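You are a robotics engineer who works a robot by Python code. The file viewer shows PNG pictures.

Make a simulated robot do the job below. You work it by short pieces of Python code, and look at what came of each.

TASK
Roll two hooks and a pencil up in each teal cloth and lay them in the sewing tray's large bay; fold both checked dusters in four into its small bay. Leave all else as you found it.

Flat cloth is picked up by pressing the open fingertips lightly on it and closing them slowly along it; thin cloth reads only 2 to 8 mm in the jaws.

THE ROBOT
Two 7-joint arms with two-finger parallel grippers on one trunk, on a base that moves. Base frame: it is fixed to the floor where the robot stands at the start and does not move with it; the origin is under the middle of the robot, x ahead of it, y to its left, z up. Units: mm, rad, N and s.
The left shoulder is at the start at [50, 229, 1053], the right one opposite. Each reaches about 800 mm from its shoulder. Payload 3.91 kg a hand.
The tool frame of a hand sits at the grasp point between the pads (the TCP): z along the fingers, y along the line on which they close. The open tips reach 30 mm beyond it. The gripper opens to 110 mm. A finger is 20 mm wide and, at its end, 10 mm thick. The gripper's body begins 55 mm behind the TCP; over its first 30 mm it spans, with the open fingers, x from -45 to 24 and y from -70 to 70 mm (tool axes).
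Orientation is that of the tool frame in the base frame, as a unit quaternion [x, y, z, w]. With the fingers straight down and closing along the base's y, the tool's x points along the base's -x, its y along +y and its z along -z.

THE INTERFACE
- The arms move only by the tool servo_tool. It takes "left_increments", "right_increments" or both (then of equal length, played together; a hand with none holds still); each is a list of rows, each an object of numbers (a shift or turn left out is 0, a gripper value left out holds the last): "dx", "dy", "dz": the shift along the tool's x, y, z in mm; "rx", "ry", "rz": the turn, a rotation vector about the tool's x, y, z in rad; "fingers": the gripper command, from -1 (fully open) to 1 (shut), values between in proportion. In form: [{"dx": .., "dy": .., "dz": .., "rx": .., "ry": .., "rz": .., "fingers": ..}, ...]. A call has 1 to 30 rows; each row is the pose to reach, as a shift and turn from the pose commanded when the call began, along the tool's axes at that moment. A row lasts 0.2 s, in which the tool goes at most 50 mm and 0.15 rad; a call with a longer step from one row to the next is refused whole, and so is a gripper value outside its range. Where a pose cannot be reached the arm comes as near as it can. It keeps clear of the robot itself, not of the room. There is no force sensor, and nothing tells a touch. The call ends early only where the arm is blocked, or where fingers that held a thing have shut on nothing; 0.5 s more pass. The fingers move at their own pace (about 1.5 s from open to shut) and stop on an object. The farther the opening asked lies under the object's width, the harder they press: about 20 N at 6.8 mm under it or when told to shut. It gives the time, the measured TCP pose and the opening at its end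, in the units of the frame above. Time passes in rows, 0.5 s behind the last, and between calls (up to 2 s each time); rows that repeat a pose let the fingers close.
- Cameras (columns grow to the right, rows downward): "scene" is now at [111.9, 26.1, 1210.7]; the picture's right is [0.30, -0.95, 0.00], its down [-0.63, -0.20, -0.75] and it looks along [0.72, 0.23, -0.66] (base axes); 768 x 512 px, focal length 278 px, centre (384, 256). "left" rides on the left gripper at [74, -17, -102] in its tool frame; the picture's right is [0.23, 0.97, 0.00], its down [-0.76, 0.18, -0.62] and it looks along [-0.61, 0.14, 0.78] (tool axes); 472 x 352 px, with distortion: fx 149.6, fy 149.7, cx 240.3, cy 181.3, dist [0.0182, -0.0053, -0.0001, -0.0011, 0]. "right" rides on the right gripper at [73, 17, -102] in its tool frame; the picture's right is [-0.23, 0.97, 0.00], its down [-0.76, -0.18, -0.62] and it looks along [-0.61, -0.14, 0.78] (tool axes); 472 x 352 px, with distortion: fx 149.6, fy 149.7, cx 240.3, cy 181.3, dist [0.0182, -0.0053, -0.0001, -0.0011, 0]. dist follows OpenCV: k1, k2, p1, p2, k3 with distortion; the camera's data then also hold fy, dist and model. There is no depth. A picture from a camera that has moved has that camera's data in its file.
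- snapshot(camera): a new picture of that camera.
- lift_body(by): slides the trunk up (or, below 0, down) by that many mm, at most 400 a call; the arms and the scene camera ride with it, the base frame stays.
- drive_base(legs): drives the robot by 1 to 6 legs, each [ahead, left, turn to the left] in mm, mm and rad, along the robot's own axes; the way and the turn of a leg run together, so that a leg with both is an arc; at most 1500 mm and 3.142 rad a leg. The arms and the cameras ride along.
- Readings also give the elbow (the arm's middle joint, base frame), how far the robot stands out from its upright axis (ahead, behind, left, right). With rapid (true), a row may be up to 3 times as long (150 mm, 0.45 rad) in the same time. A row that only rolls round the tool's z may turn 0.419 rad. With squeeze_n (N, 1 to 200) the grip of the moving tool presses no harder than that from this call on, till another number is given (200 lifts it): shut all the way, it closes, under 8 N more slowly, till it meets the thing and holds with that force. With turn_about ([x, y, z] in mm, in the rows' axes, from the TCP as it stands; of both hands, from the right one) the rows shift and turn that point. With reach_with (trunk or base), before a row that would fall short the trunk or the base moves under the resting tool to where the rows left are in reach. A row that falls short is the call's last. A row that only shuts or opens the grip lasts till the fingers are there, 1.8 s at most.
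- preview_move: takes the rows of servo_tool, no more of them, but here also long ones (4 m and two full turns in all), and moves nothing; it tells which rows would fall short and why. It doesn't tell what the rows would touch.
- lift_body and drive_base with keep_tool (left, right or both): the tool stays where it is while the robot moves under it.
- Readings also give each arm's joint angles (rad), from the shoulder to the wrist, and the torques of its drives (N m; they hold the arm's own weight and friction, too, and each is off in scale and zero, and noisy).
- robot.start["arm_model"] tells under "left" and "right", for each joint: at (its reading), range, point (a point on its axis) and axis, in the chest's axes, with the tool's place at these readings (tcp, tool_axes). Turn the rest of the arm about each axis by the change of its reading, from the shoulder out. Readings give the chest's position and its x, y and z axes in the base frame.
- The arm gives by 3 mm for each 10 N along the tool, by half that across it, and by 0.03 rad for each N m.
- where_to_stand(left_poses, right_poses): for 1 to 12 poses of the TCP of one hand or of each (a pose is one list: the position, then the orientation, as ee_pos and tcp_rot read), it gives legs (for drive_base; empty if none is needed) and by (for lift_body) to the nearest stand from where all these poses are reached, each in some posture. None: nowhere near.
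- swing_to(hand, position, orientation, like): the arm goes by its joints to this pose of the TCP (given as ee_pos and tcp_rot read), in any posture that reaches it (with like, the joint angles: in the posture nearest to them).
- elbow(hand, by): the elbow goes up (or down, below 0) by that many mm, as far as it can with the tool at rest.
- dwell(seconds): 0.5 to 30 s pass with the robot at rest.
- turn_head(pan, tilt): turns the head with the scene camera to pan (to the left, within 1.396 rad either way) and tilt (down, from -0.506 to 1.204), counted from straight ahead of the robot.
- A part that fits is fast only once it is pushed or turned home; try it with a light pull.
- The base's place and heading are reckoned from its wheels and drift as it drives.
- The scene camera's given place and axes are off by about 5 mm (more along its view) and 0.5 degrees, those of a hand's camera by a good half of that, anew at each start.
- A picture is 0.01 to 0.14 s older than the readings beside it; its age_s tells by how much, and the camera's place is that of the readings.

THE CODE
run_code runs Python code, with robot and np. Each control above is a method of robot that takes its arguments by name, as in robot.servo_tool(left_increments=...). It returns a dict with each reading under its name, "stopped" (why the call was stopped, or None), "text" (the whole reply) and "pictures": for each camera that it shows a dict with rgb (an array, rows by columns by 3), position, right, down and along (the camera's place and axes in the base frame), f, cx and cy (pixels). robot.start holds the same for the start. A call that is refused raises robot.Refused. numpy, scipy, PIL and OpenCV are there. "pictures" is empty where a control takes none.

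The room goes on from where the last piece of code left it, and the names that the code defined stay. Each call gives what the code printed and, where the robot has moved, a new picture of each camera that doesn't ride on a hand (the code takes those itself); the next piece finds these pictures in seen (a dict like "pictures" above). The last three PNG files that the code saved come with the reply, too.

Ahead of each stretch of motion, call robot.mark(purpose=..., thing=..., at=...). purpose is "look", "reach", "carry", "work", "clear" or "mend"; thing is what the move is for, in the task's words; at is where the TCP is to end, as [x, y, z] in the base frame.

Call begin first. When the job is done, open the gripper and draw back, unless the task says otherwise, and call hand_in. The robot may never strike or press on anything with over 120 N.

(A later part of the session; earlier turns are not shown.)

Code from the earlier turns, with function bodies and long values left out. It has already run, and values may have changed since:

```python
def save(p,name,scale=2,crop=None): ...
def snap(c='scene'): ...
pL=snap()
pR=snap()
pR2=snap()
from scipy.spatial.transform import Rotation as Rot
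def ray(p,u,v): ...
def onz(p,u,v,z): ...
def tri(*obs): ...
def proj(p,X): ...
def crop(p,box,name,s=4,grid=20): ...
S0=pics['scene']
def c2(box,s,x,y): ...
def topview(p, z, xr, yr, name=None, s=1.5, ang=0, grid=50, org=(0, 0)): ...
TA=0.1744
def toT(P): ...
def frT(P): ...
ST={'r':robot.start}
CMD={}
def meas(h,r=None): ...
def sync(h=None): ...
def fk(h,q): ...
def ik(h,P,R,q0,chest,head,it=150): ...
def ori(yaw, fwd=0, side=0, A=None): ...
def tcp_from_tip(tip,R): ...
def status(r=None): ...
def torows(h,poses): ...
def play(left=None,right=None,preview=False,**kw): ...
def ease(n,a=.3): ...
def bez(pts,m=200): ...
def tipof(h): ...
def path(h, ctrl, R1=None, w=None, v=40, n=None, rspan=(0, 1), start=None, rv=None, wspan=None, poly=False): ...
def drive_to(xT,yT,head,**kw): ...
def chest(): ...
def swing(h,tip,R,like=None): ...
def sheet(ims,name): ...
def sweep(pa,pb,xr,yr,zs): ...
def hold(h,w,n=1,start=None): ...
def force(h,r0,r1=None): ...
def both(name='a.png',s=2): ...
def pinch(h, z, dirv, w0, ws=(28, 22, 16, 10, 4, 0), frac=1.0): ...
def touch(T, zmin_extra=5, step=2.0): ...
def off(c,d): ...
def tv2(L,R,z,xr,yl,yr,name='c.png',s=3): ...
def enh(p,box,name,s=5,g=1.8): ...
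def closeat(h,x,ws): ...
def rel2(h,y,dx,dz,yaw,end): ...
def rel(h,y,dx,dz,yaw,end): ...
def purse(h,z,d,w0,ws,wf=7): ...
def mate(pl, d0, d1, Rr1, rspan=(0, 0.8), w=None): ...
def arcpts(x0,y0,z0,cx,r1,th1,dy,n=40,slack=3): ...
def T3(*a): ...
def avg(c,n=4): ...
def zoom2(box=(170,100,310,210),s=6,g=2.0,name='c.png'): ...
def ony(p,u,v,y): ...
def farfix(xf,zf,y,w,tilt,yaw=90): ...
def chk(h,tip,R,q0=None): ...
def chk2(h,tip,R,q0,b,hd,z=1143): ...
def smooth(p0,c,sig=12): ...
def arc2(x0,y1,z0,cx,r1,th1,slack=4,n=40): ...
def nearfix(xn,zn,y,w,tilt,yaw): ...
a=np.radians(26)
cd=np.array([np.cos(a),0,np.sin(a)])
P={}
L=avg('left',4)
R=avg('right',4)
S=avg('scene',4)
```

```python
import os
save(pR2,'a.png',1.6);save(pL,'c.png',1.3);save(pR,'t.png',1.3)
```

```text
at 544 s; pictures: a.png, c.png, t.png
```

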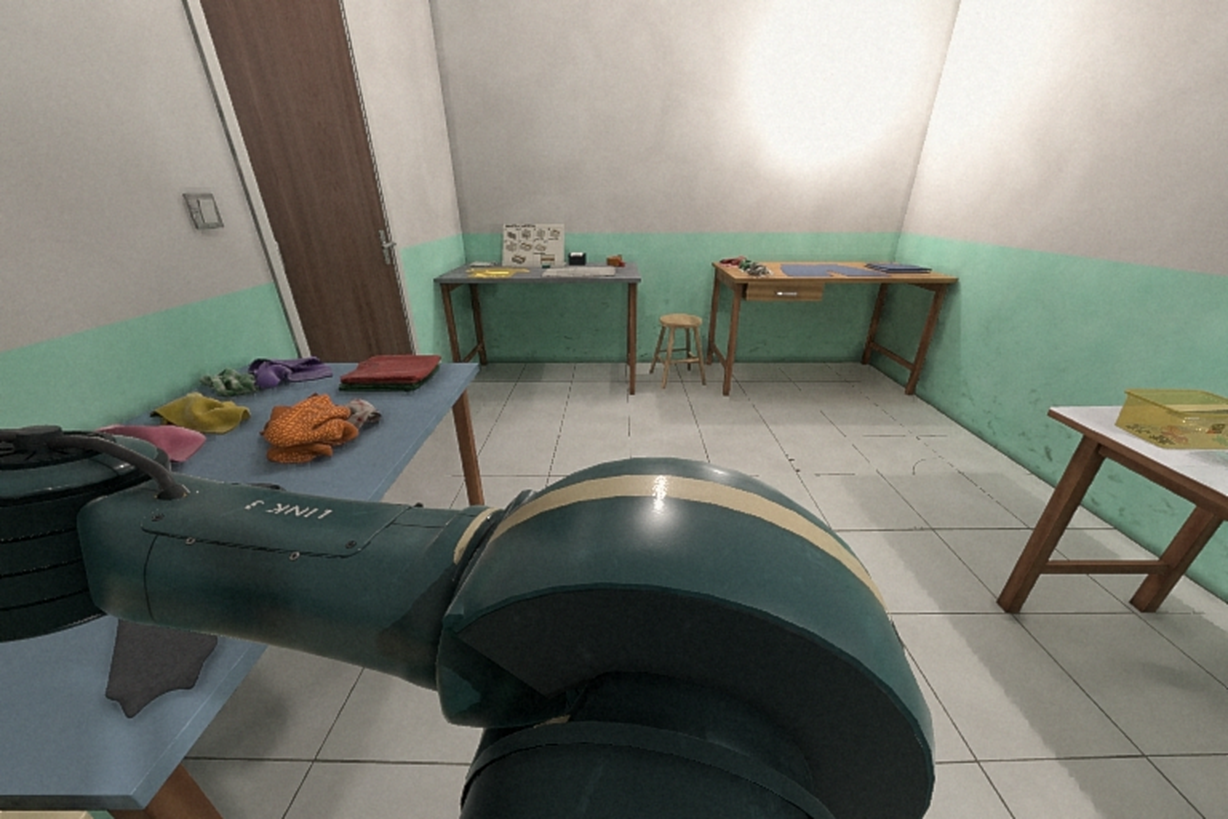

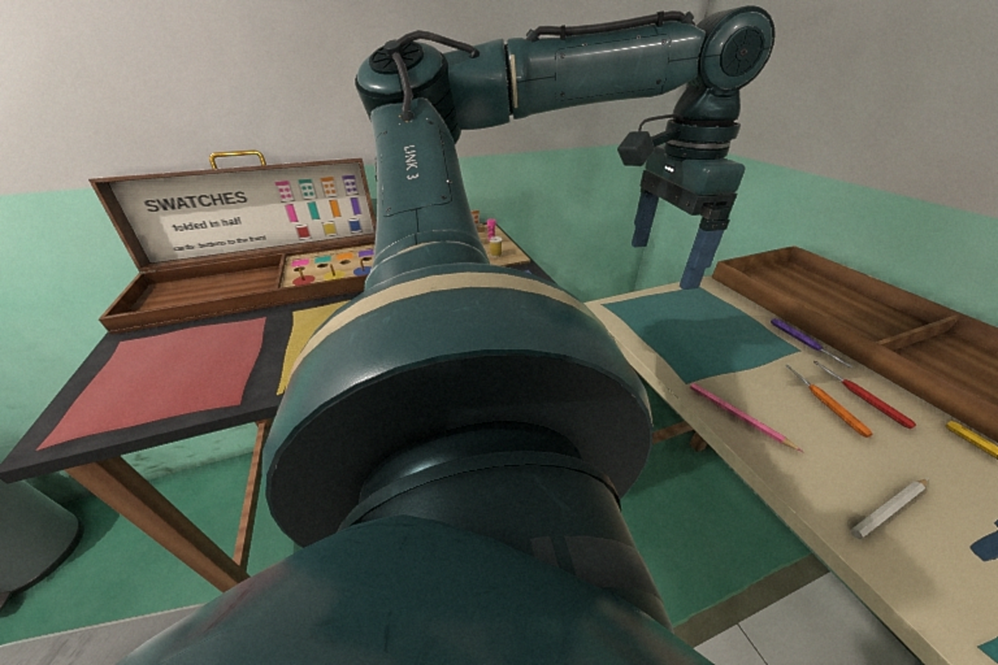

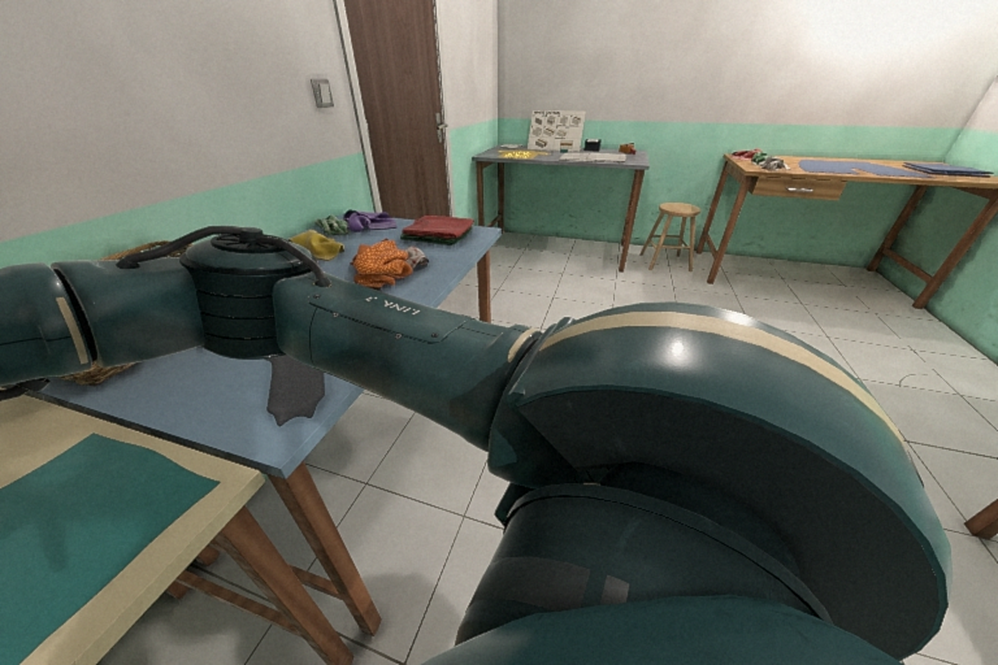

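```python
for nm,(u,v),z in [('white corner',(1050/1.6,410/1.6),786),('white edge',(1228/1.6,487/1.6),786),('white leg foot',(1008/1.6,610/1.6),0),('white leg foot2',(1143/1.6,610/1.6),0),('wall/floor',(1000/1.6,460/1.6),0),('wall/floor2',(1228/1.6,620/1.6),0),('blue corner',(478/1.6,364/1.6),786),('blue near',(143/1.6,795/1.6),786)]:
    print(nm,toT(onz(pR2,u,v,z)).round())
for nm,(u,v),z in [('swatch corner',(0,475/1.3),786),('swatch edge',(270/1.3,410/1.3),786),('bin',(80/1.3,530/1.3),0),('leg',(240/1.3,590/1.3),0)]:
    print(nm,toT(onz(pL,u,v,z)).round())
enh(pR2,(60,205,300,305),'a.png',5,1.2)
enh(pR2,(260,125,620,200),'c.png',4,1.0)
```

```text
white corner [ -980. -1028.   786.]
white edge [-1018.  -726.   786.]
white leg foot [-1271. -1136.     0.]
white leg foot2 [-1717. -1135.     0.]
wall/floor [-1964. -2057.     0.]
wall/floor2 [-1950. -1097.     0.]
blue corner [  430. -1339.   786.]
blue near [ 421. -294.  786.]
swatch corner [-455.  551.  786.]
swatch edge [-140.  549.  786.]
bin [-1019.  1065.     0.]
leg [-504.  695.    0.]
at 544 s; pictures: a.png, c.png
```

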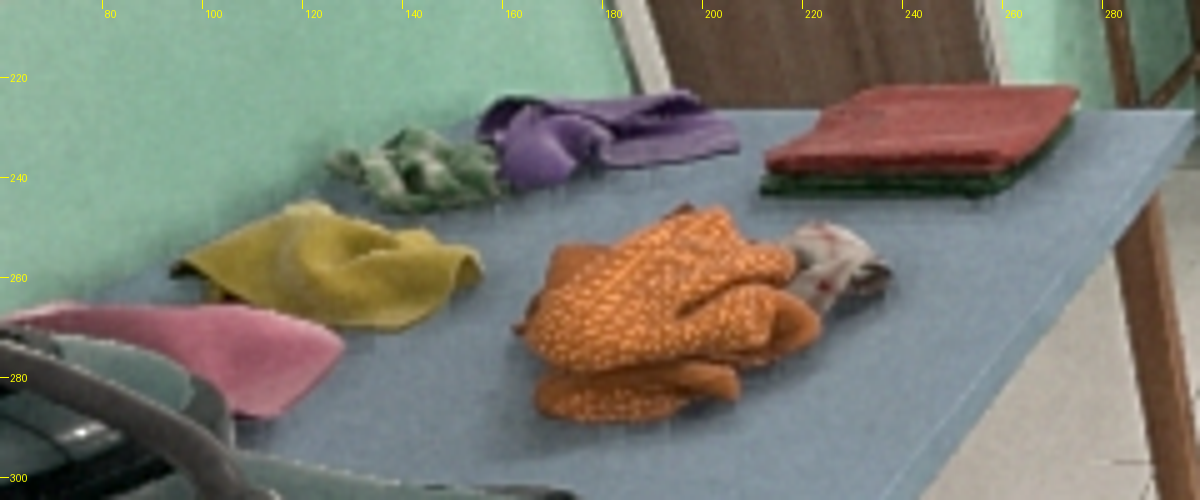

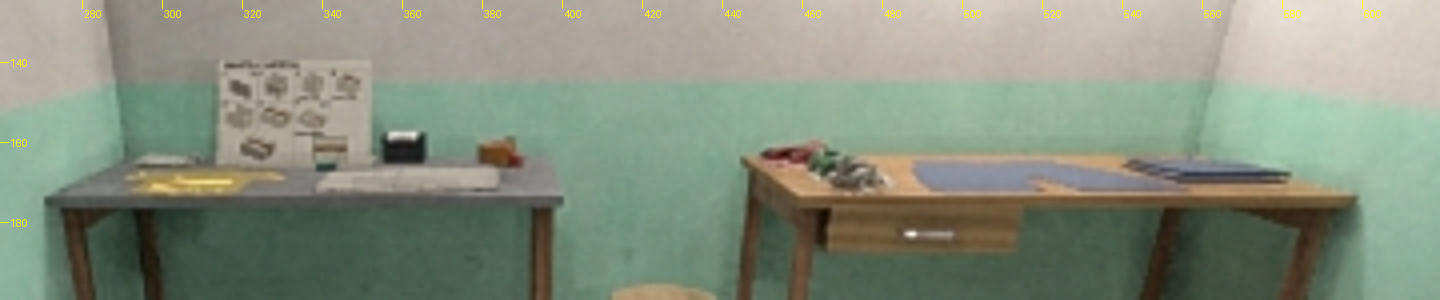

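```python
robot.mark(purpose='clear',thing='sewing tray',at=frT([680,530,950]).round().tolist())
pl=path('left',[[835,578,940],[680,530,950]],R1=ori(90,5),w=28,n=14)
pr=path('right',[[845,360,945],[690,110,950]],R1=ori(-90,5),w=28,n=14)
r=play(left=pl,right=pr,preview=True)
```

```text
every row is in reach
at 544 s; pictures: scene
```

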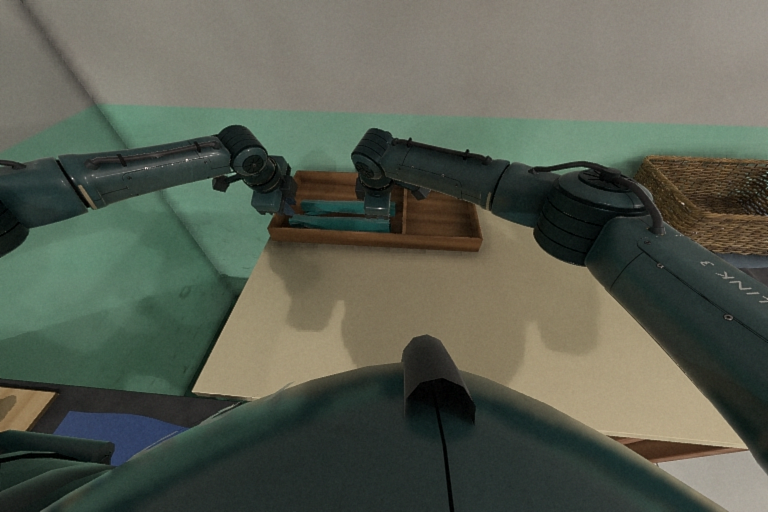

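```python
r=play(left=pl,right=pr);status()
S=avg('scene',4);enh(S,(260,160,490,260),'zs.png',6,1.5);S_tray=S
```

```text
left tipT [680.4 530.1 949.4] w 27.5 err [ 0.5  0.  -0.6] 0.003 q [ 1.62  0.97 -1.54  2.    1.55 -1.57 -0.53] tq [14.38, -0.91, 5.91, -0.68, 0.02, 0.06, 0.02]
right tipT [690.1 109.9 949.8] w 28.5 err [ 0.1 -0.  -0.2] 0.005 q [ 1.48  0.84 -1.37  1.95  1.48 -1.68 -0.49] tq [12.45, -0.98, 6.41, -0.2, -0.08, 0.21, 0.03]
t 547.2 stopped None base [189.9, 344.9, 0.166] chest [192.3, 344.1, 1143.9] out [490.0, 300.0, 540.0, 510.0]
at 547 s; pictures: scene, zs.png
```

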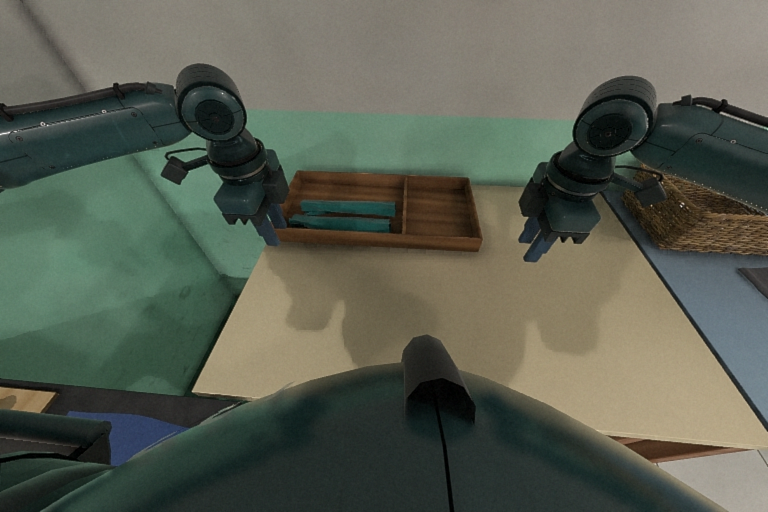

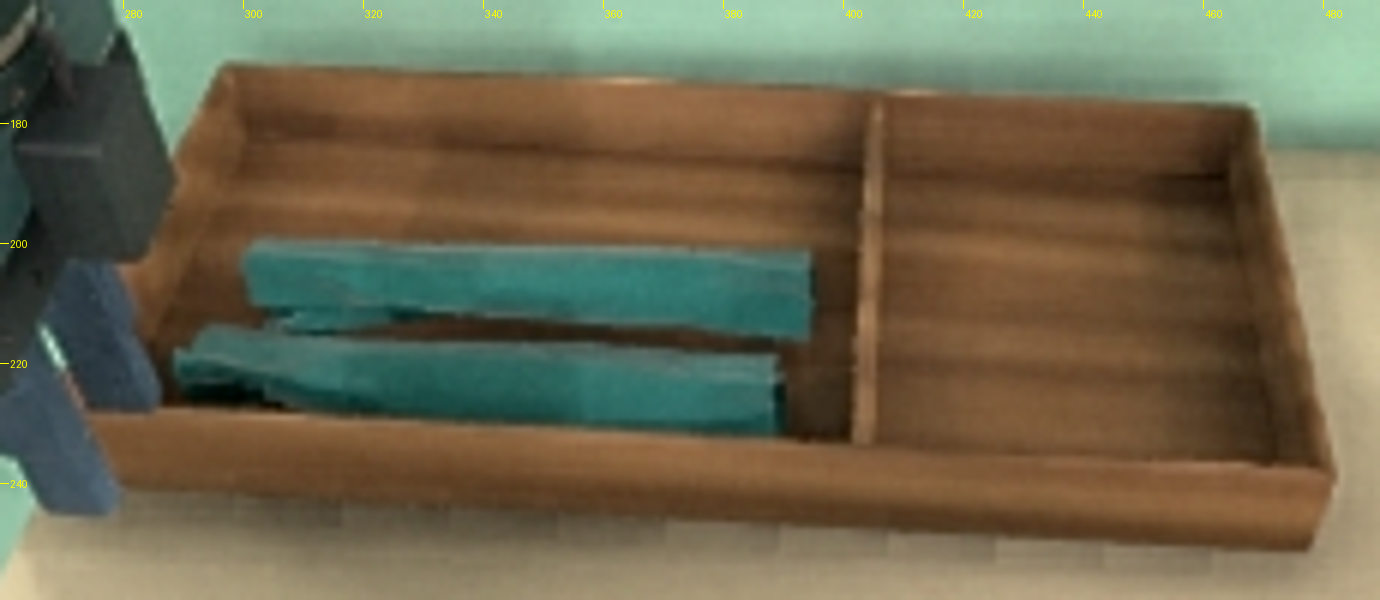

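```python
def legs_to(pts):
    x,y,th=ST['r']['robot x, y, heading'];out=[]
    for xT,yT,head in pts:
        g=frT([xT,yT]);d=Rot.from_euler('z',-th).apply([g[0]-x,g[1]-y,0])[:2];a=(head+TA-th+np.pi)%(2*np.pi)-np.pi
        if abs(a)>1e-4:
            V=np.array([[np.sin(a),-(1-np.cos(a))],[1-np.cos(a),np.sin(a)]])/a;d=np.linalg.solve(V,d)
        out.append([float(d[0]),float(d[1]),float(a)]);x,y,th=g[0],g[1],th+a
    return out
robot.mark(purpose='look',thing='checked dusters',at=frT([-560,0,950]).round().tolist())
lg=legs_to([(0,100,-0.5),(-120,-40,-3.05)]);print(lg)
r=robot.drive_base(legs=lg);ST['r']=r;sync();status()
save(snap('scene'),'s.png',1.6)
```

```text
[[-188.84483408801728, -264.81239029781426, -0.49160000000000004], [215.16217028149575, -118.78220032148022, -2.55]]
left tipT [-529.9 -316.9  949.5] w 27.5 err [0. 0. 0.] 0.0 q [ 1.62  0.97 -1.54  2.    1.55 -1.57 -0.53] tq [15.02, -0.14, 5.64, -0.18, -0.14, 0.13, 0.11]
right tipT [-578.3  100.1  949.9] w 28.5 err [0. 0. 0.] 0.0 q [ 1.48  0.84 -1.37  1.95  1.48 -1.68 -0.49] tq [12.65, -0.6, 6.1, -0.04, -0.16, 0.26, 0.06]
t 556.1 stopped None base [-109.3, -71.7, -2.879] chest [-110.0, -73.6, 1144.1] out [490.0, 300.0, 540.0, 510.0]
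at 556 s; pictures: scene, s.png
```

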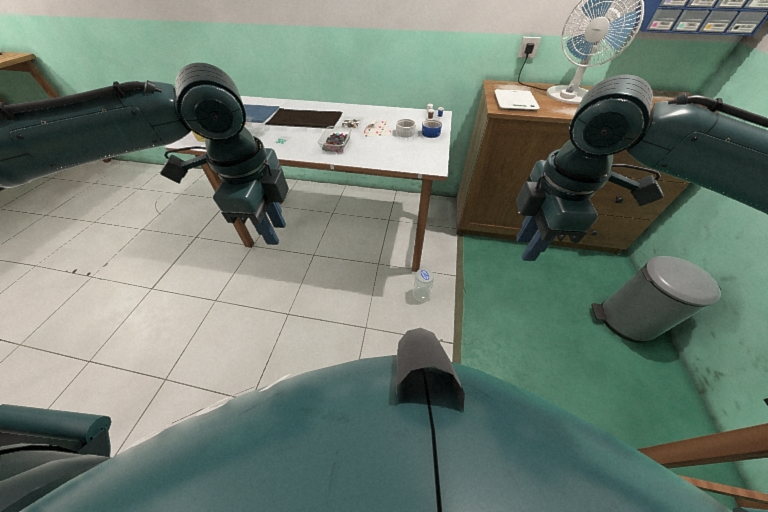

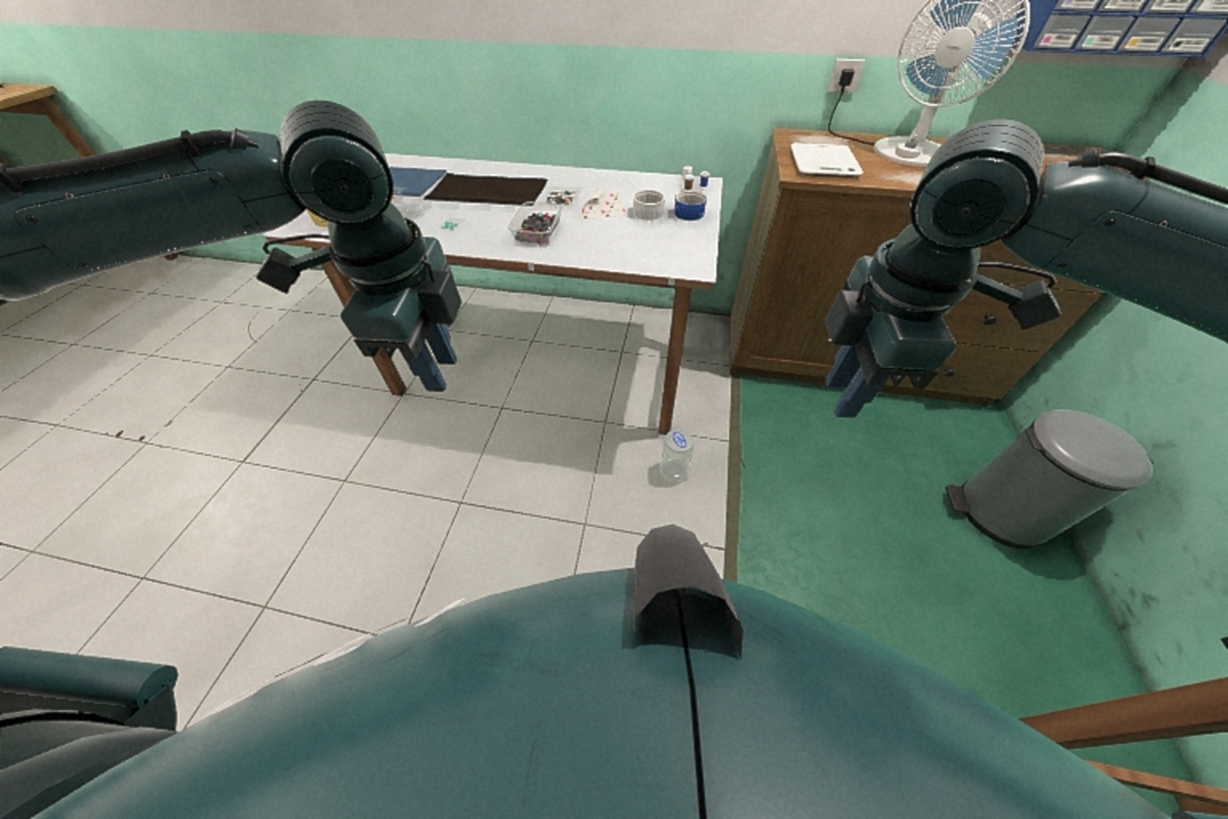

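```python
S=avg('scene',4);S_back=S
enh(S,(150,80,470,200),'zs.png',5,1.0)
save(S0,'a.png',1.6)
L,R=both('b.png')
```

```text
at 556 s; pictures: zs.png, a.png, b.png
```

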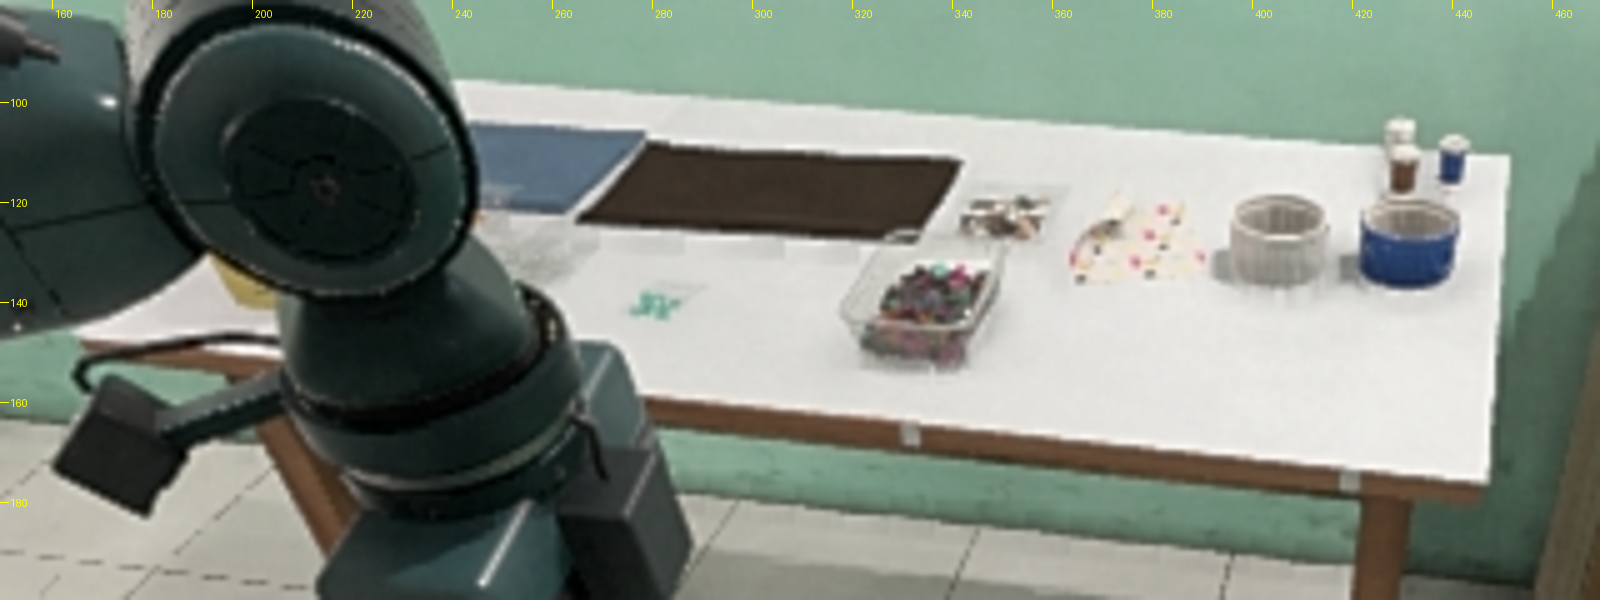

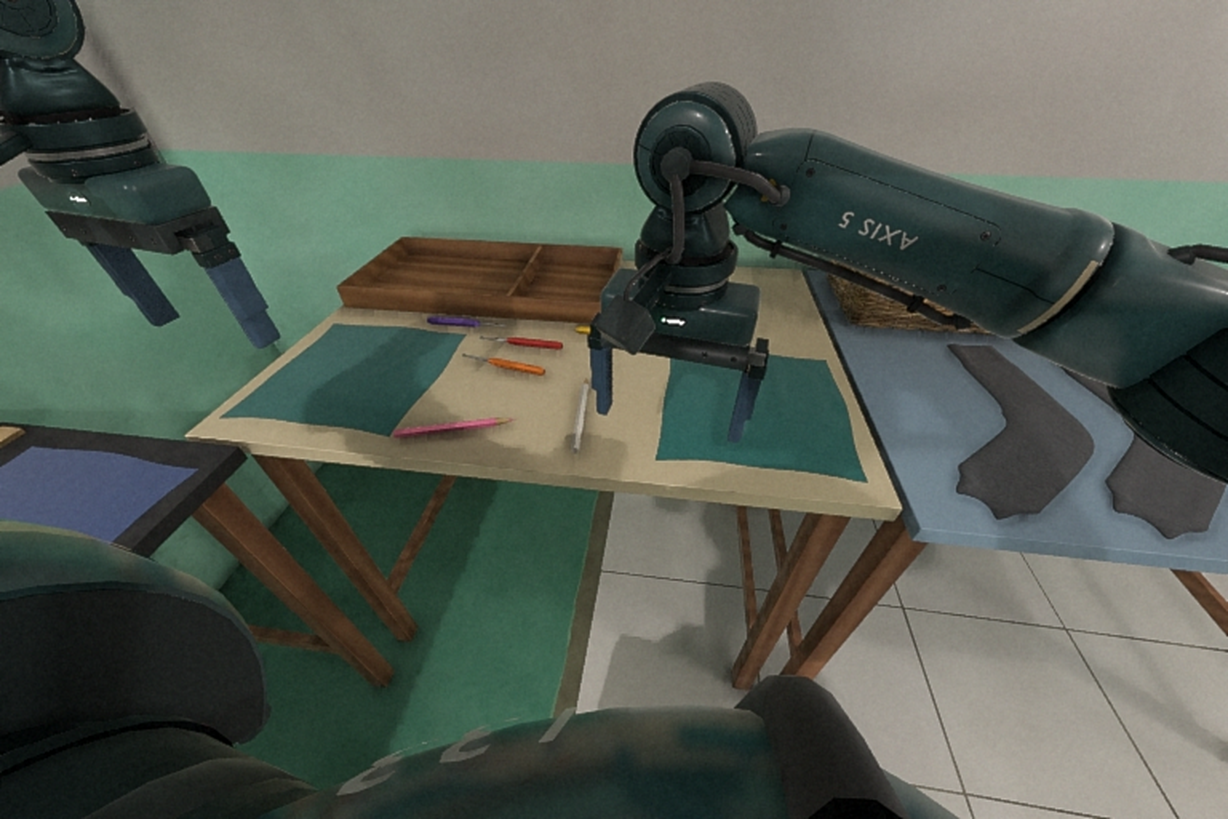

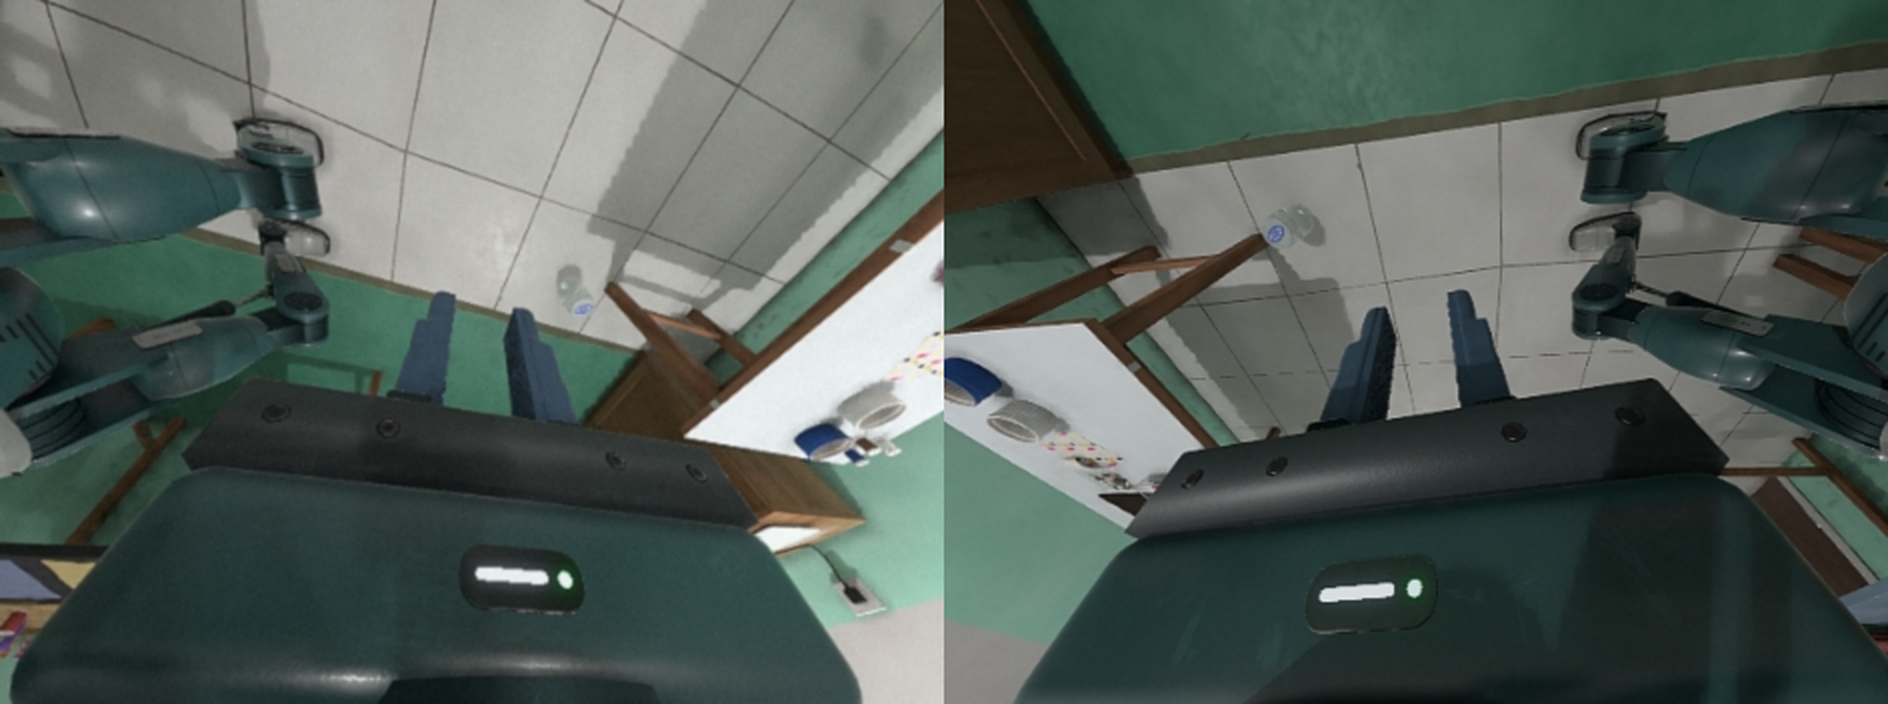

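```python
robot.mark(purpose='look',thing='checked dusters',at=CMD['left'][0].round().tolist())
r=robot.turn_head(pan=-0.95,tilt=0.3);ST['r']=r
V1=avg('scene',4);save(V1,'a.png',2)
r=robot.turn_head(pan=1.0,tilt=0.3);ST['r']=r;sync()
V2=avg('scene',4);save(V2,'c.png',2)
```

```text
at 560 s; pictures: scene, a.png, c.png
```

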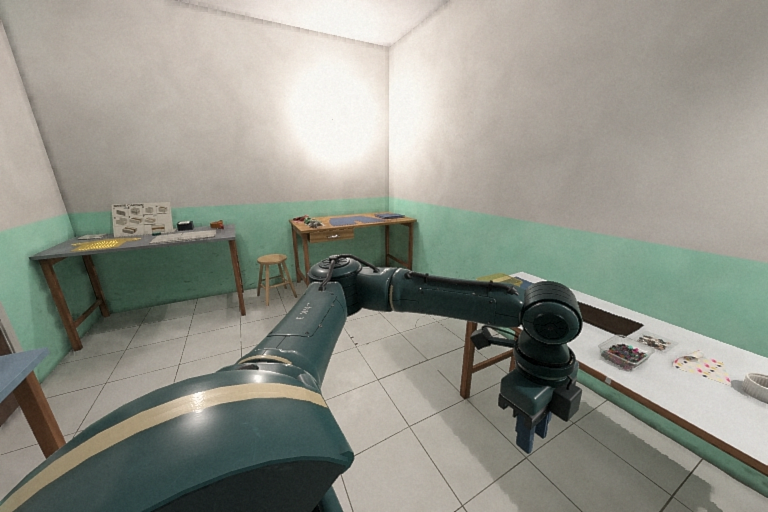

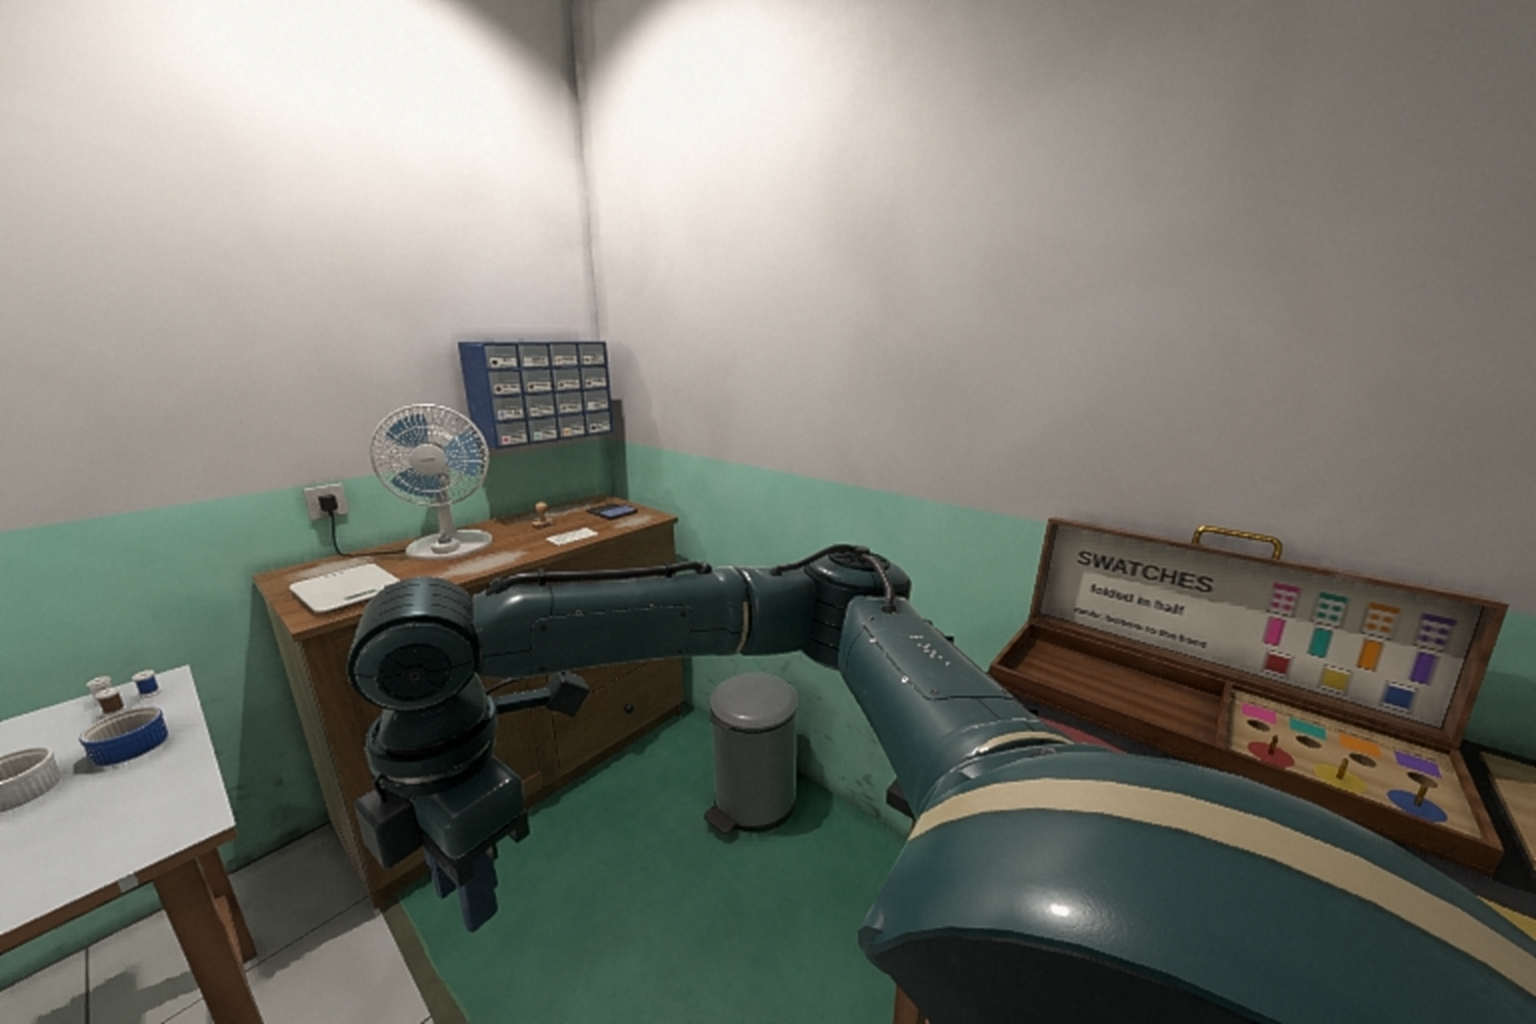

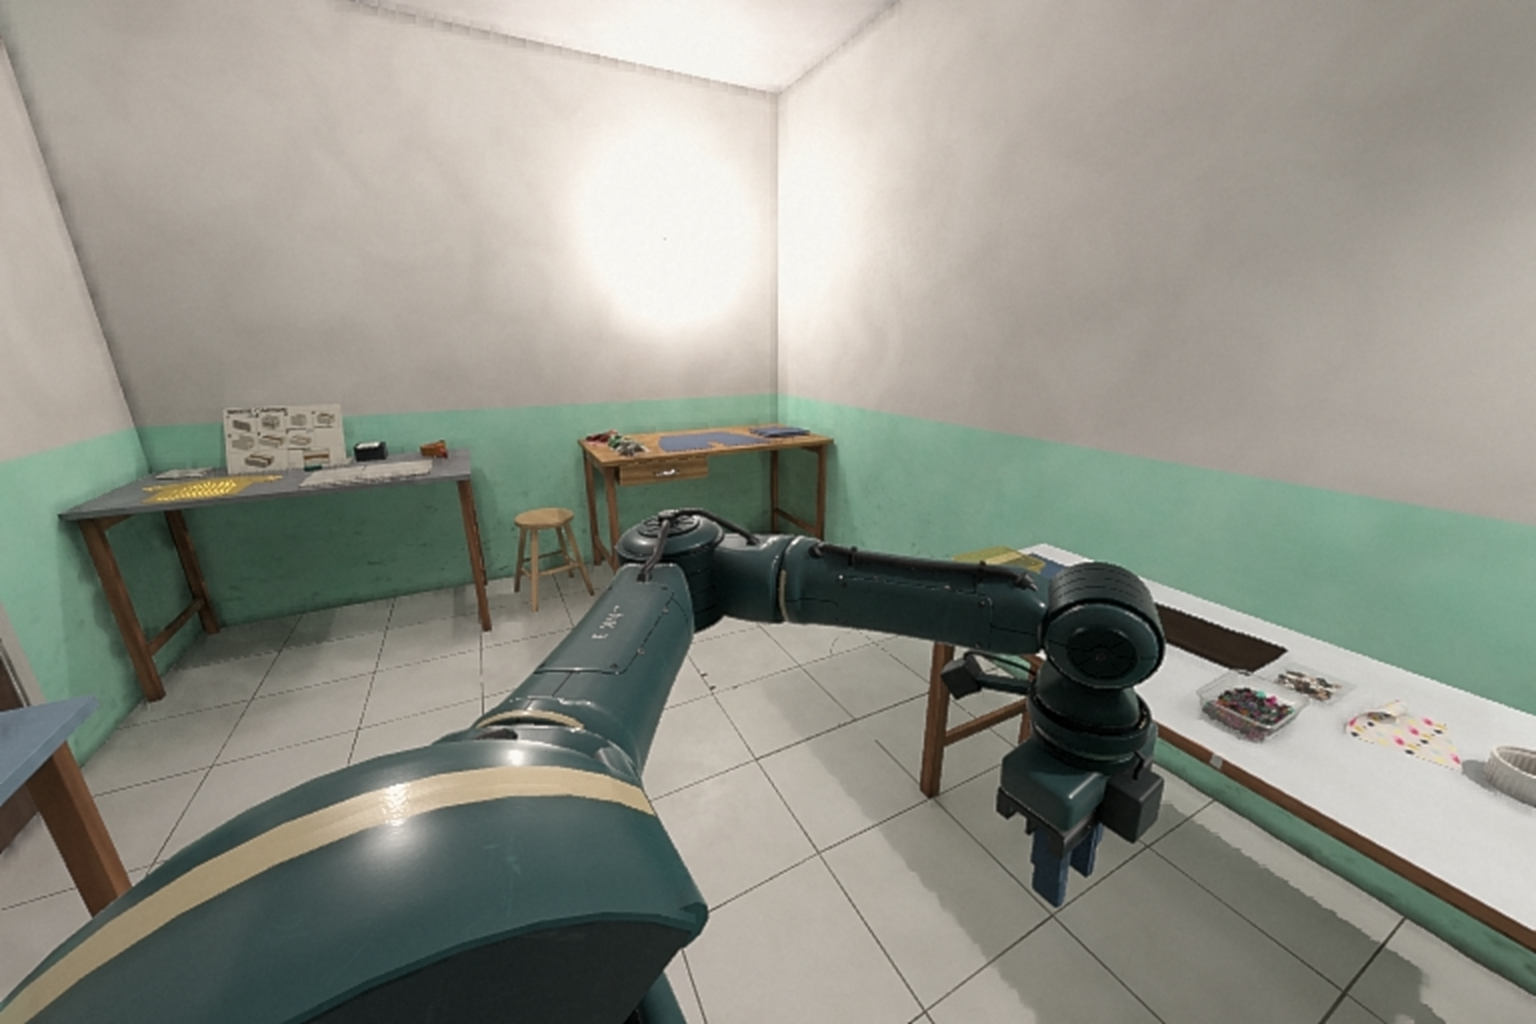

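```python
V2=avg('scene',12)
enh(V2,(25,195,245,265),'a.png',7,1.0);enh(V2,(280,200,425,250),'c.png',9,1.0)
for nm,(u,v),z in [('greyleg1',(155/2,700/2),0),('greyleg2',(487/2,630/2),0),('stool',(535/2,610/2),0),('woodleg',(600/2,565/2),0),('whiteleg',(930/2,795/2),0),('wall',(350/2,605/2),0)]:
    print(nm,toT(onz(V2,u,v,z)).round())
```

```text
greyleg1 [ 1057. -2886.     0.]
greyleg2 [ -107. -2892.     0.]
stool [ -334. -3006.     0.]
woodleg [ -758. -3462.     0.]
whiteleg [-1277. -1130.     0.]
wall [  524. -3520.     0.]
at 560 s; pictures: a.png, c.png
```

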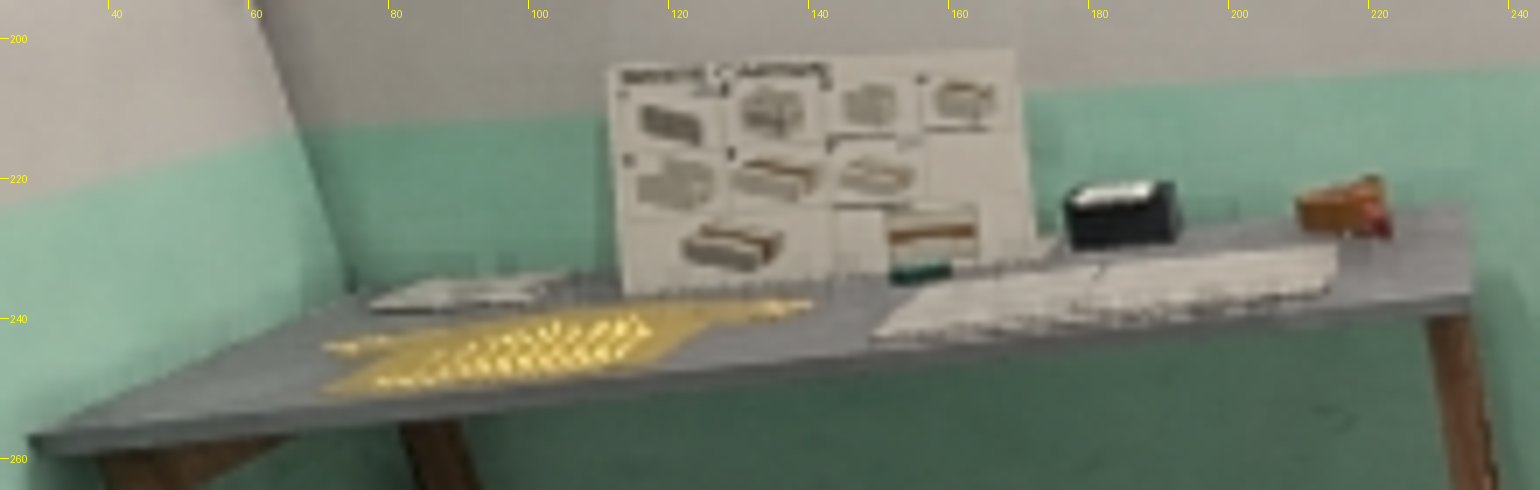

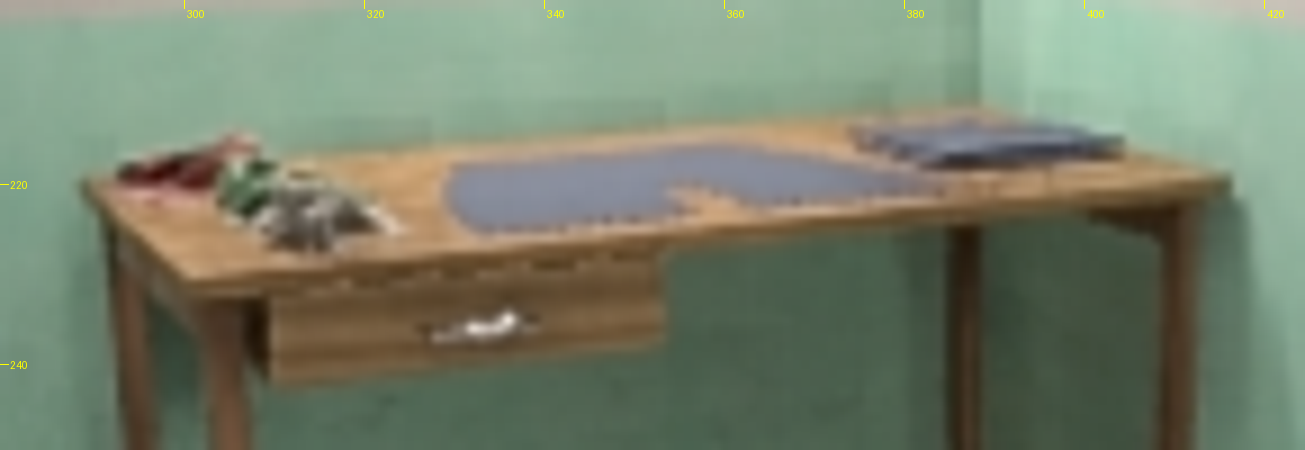

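```python
robot.mark(purpose='look',thing='checked dusters',at=frT([480,-630,950]).round().tolist())
lg=legs_to([(30,-860,-0.05)]);print(lg)
r=robot.drive_base(legs=lg);ST['r']=r
r=robot.turn_head(pan=0.05,tilt=0.62);ST['r']=r;sync();status()
V3=avg('scene',6);save(V3,'s.png',2)
```

```text
[[1221.0471706411104, 202.61375059365227, 3.0034]]
left tipT [ 470.6 -653.8  949.4] w 27.5 err [0. 0. 0.] 0.0 q [ 1.62  0.97 -1.54  2.    1.55 -1.57 -0.53] tq [14.98, -0.59, 5.99, -0.51, -0.08, 0.03, 0.07]
right tipT [  469.2 -1073.5   949.9] w 28.5 err [0. 0. 0.] 0.0 q [ 1.48  0.84 -1.37  1.95  1.48 -1.68 -0.49] tq [11.75, -0.37, 6.14, -0.26, -0.17, 0.3, 0.03]
t 569.3 stopped None base [183.0, -845.7, 0.142] chest [183.4, -848.1, 1144.2] out [490.0, 300.0, 540.0, 510.0]
at 569 s; pictures: scene, s.png
```

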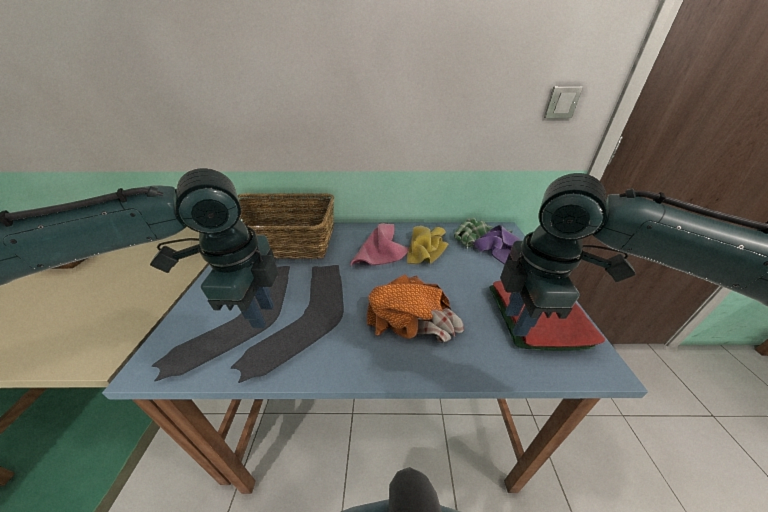

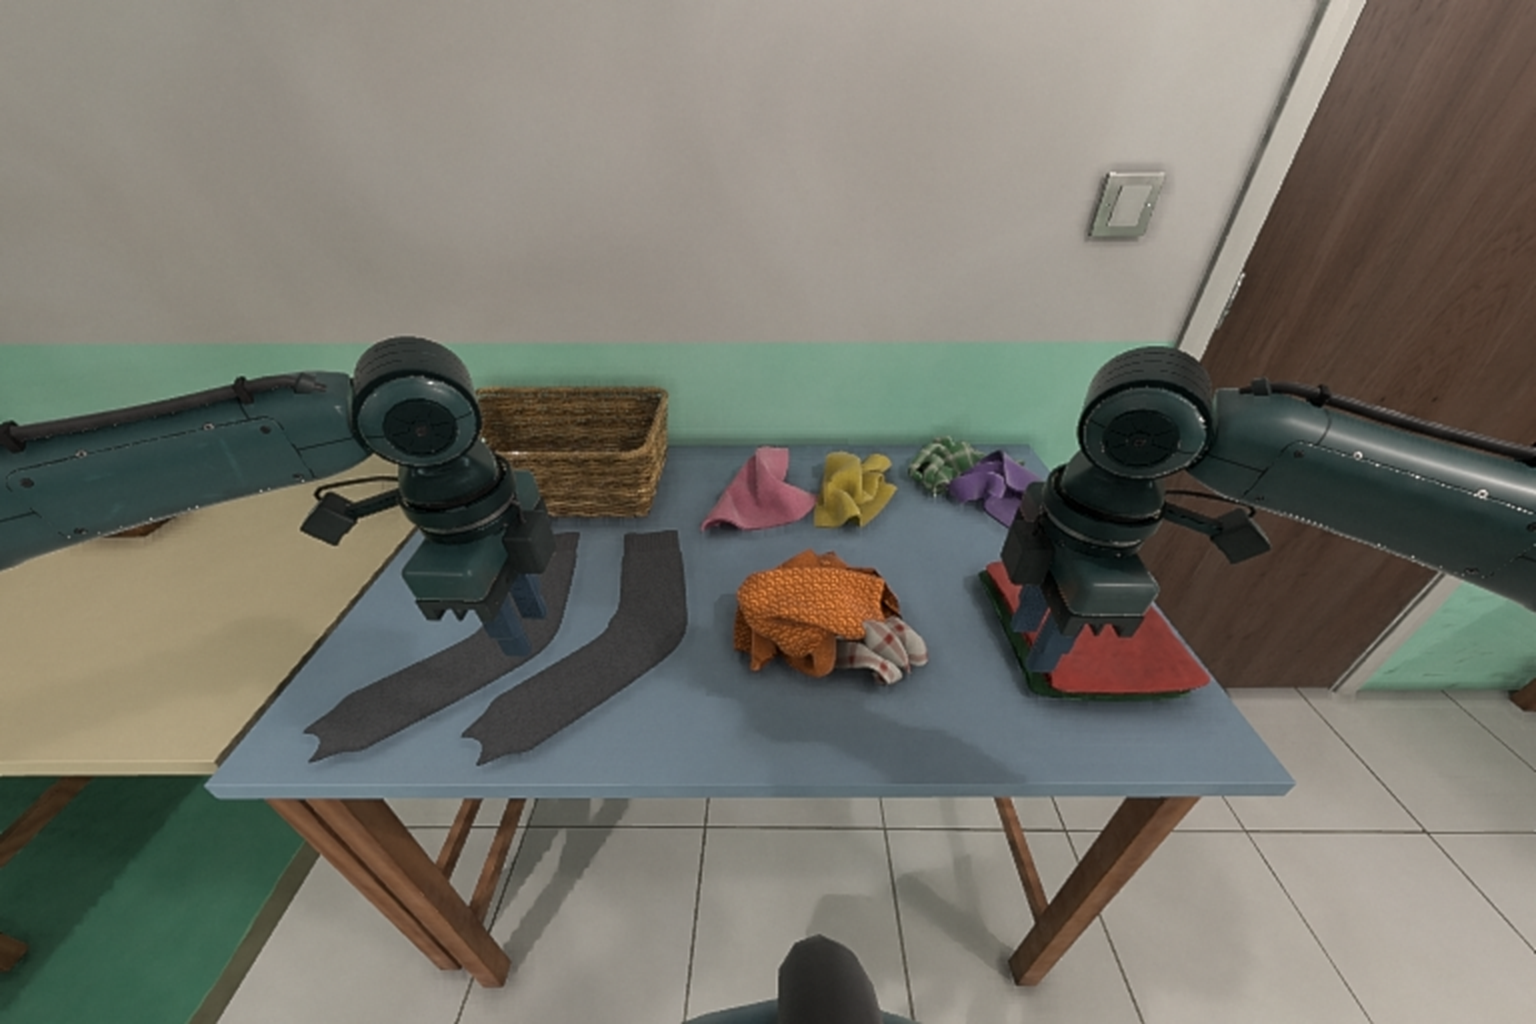

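```python
V3=avg('scene',16)
enh(V3,(340,205,540,355),'a.png',7,1.25)
topview(V3,795,(400,1100),(-1400,-250),'t.png',1.4,ang=TA,grid=100)
L,R=both('b.png')
```

```text
at 569 s; pictures: a.png, t.png, b.png
```

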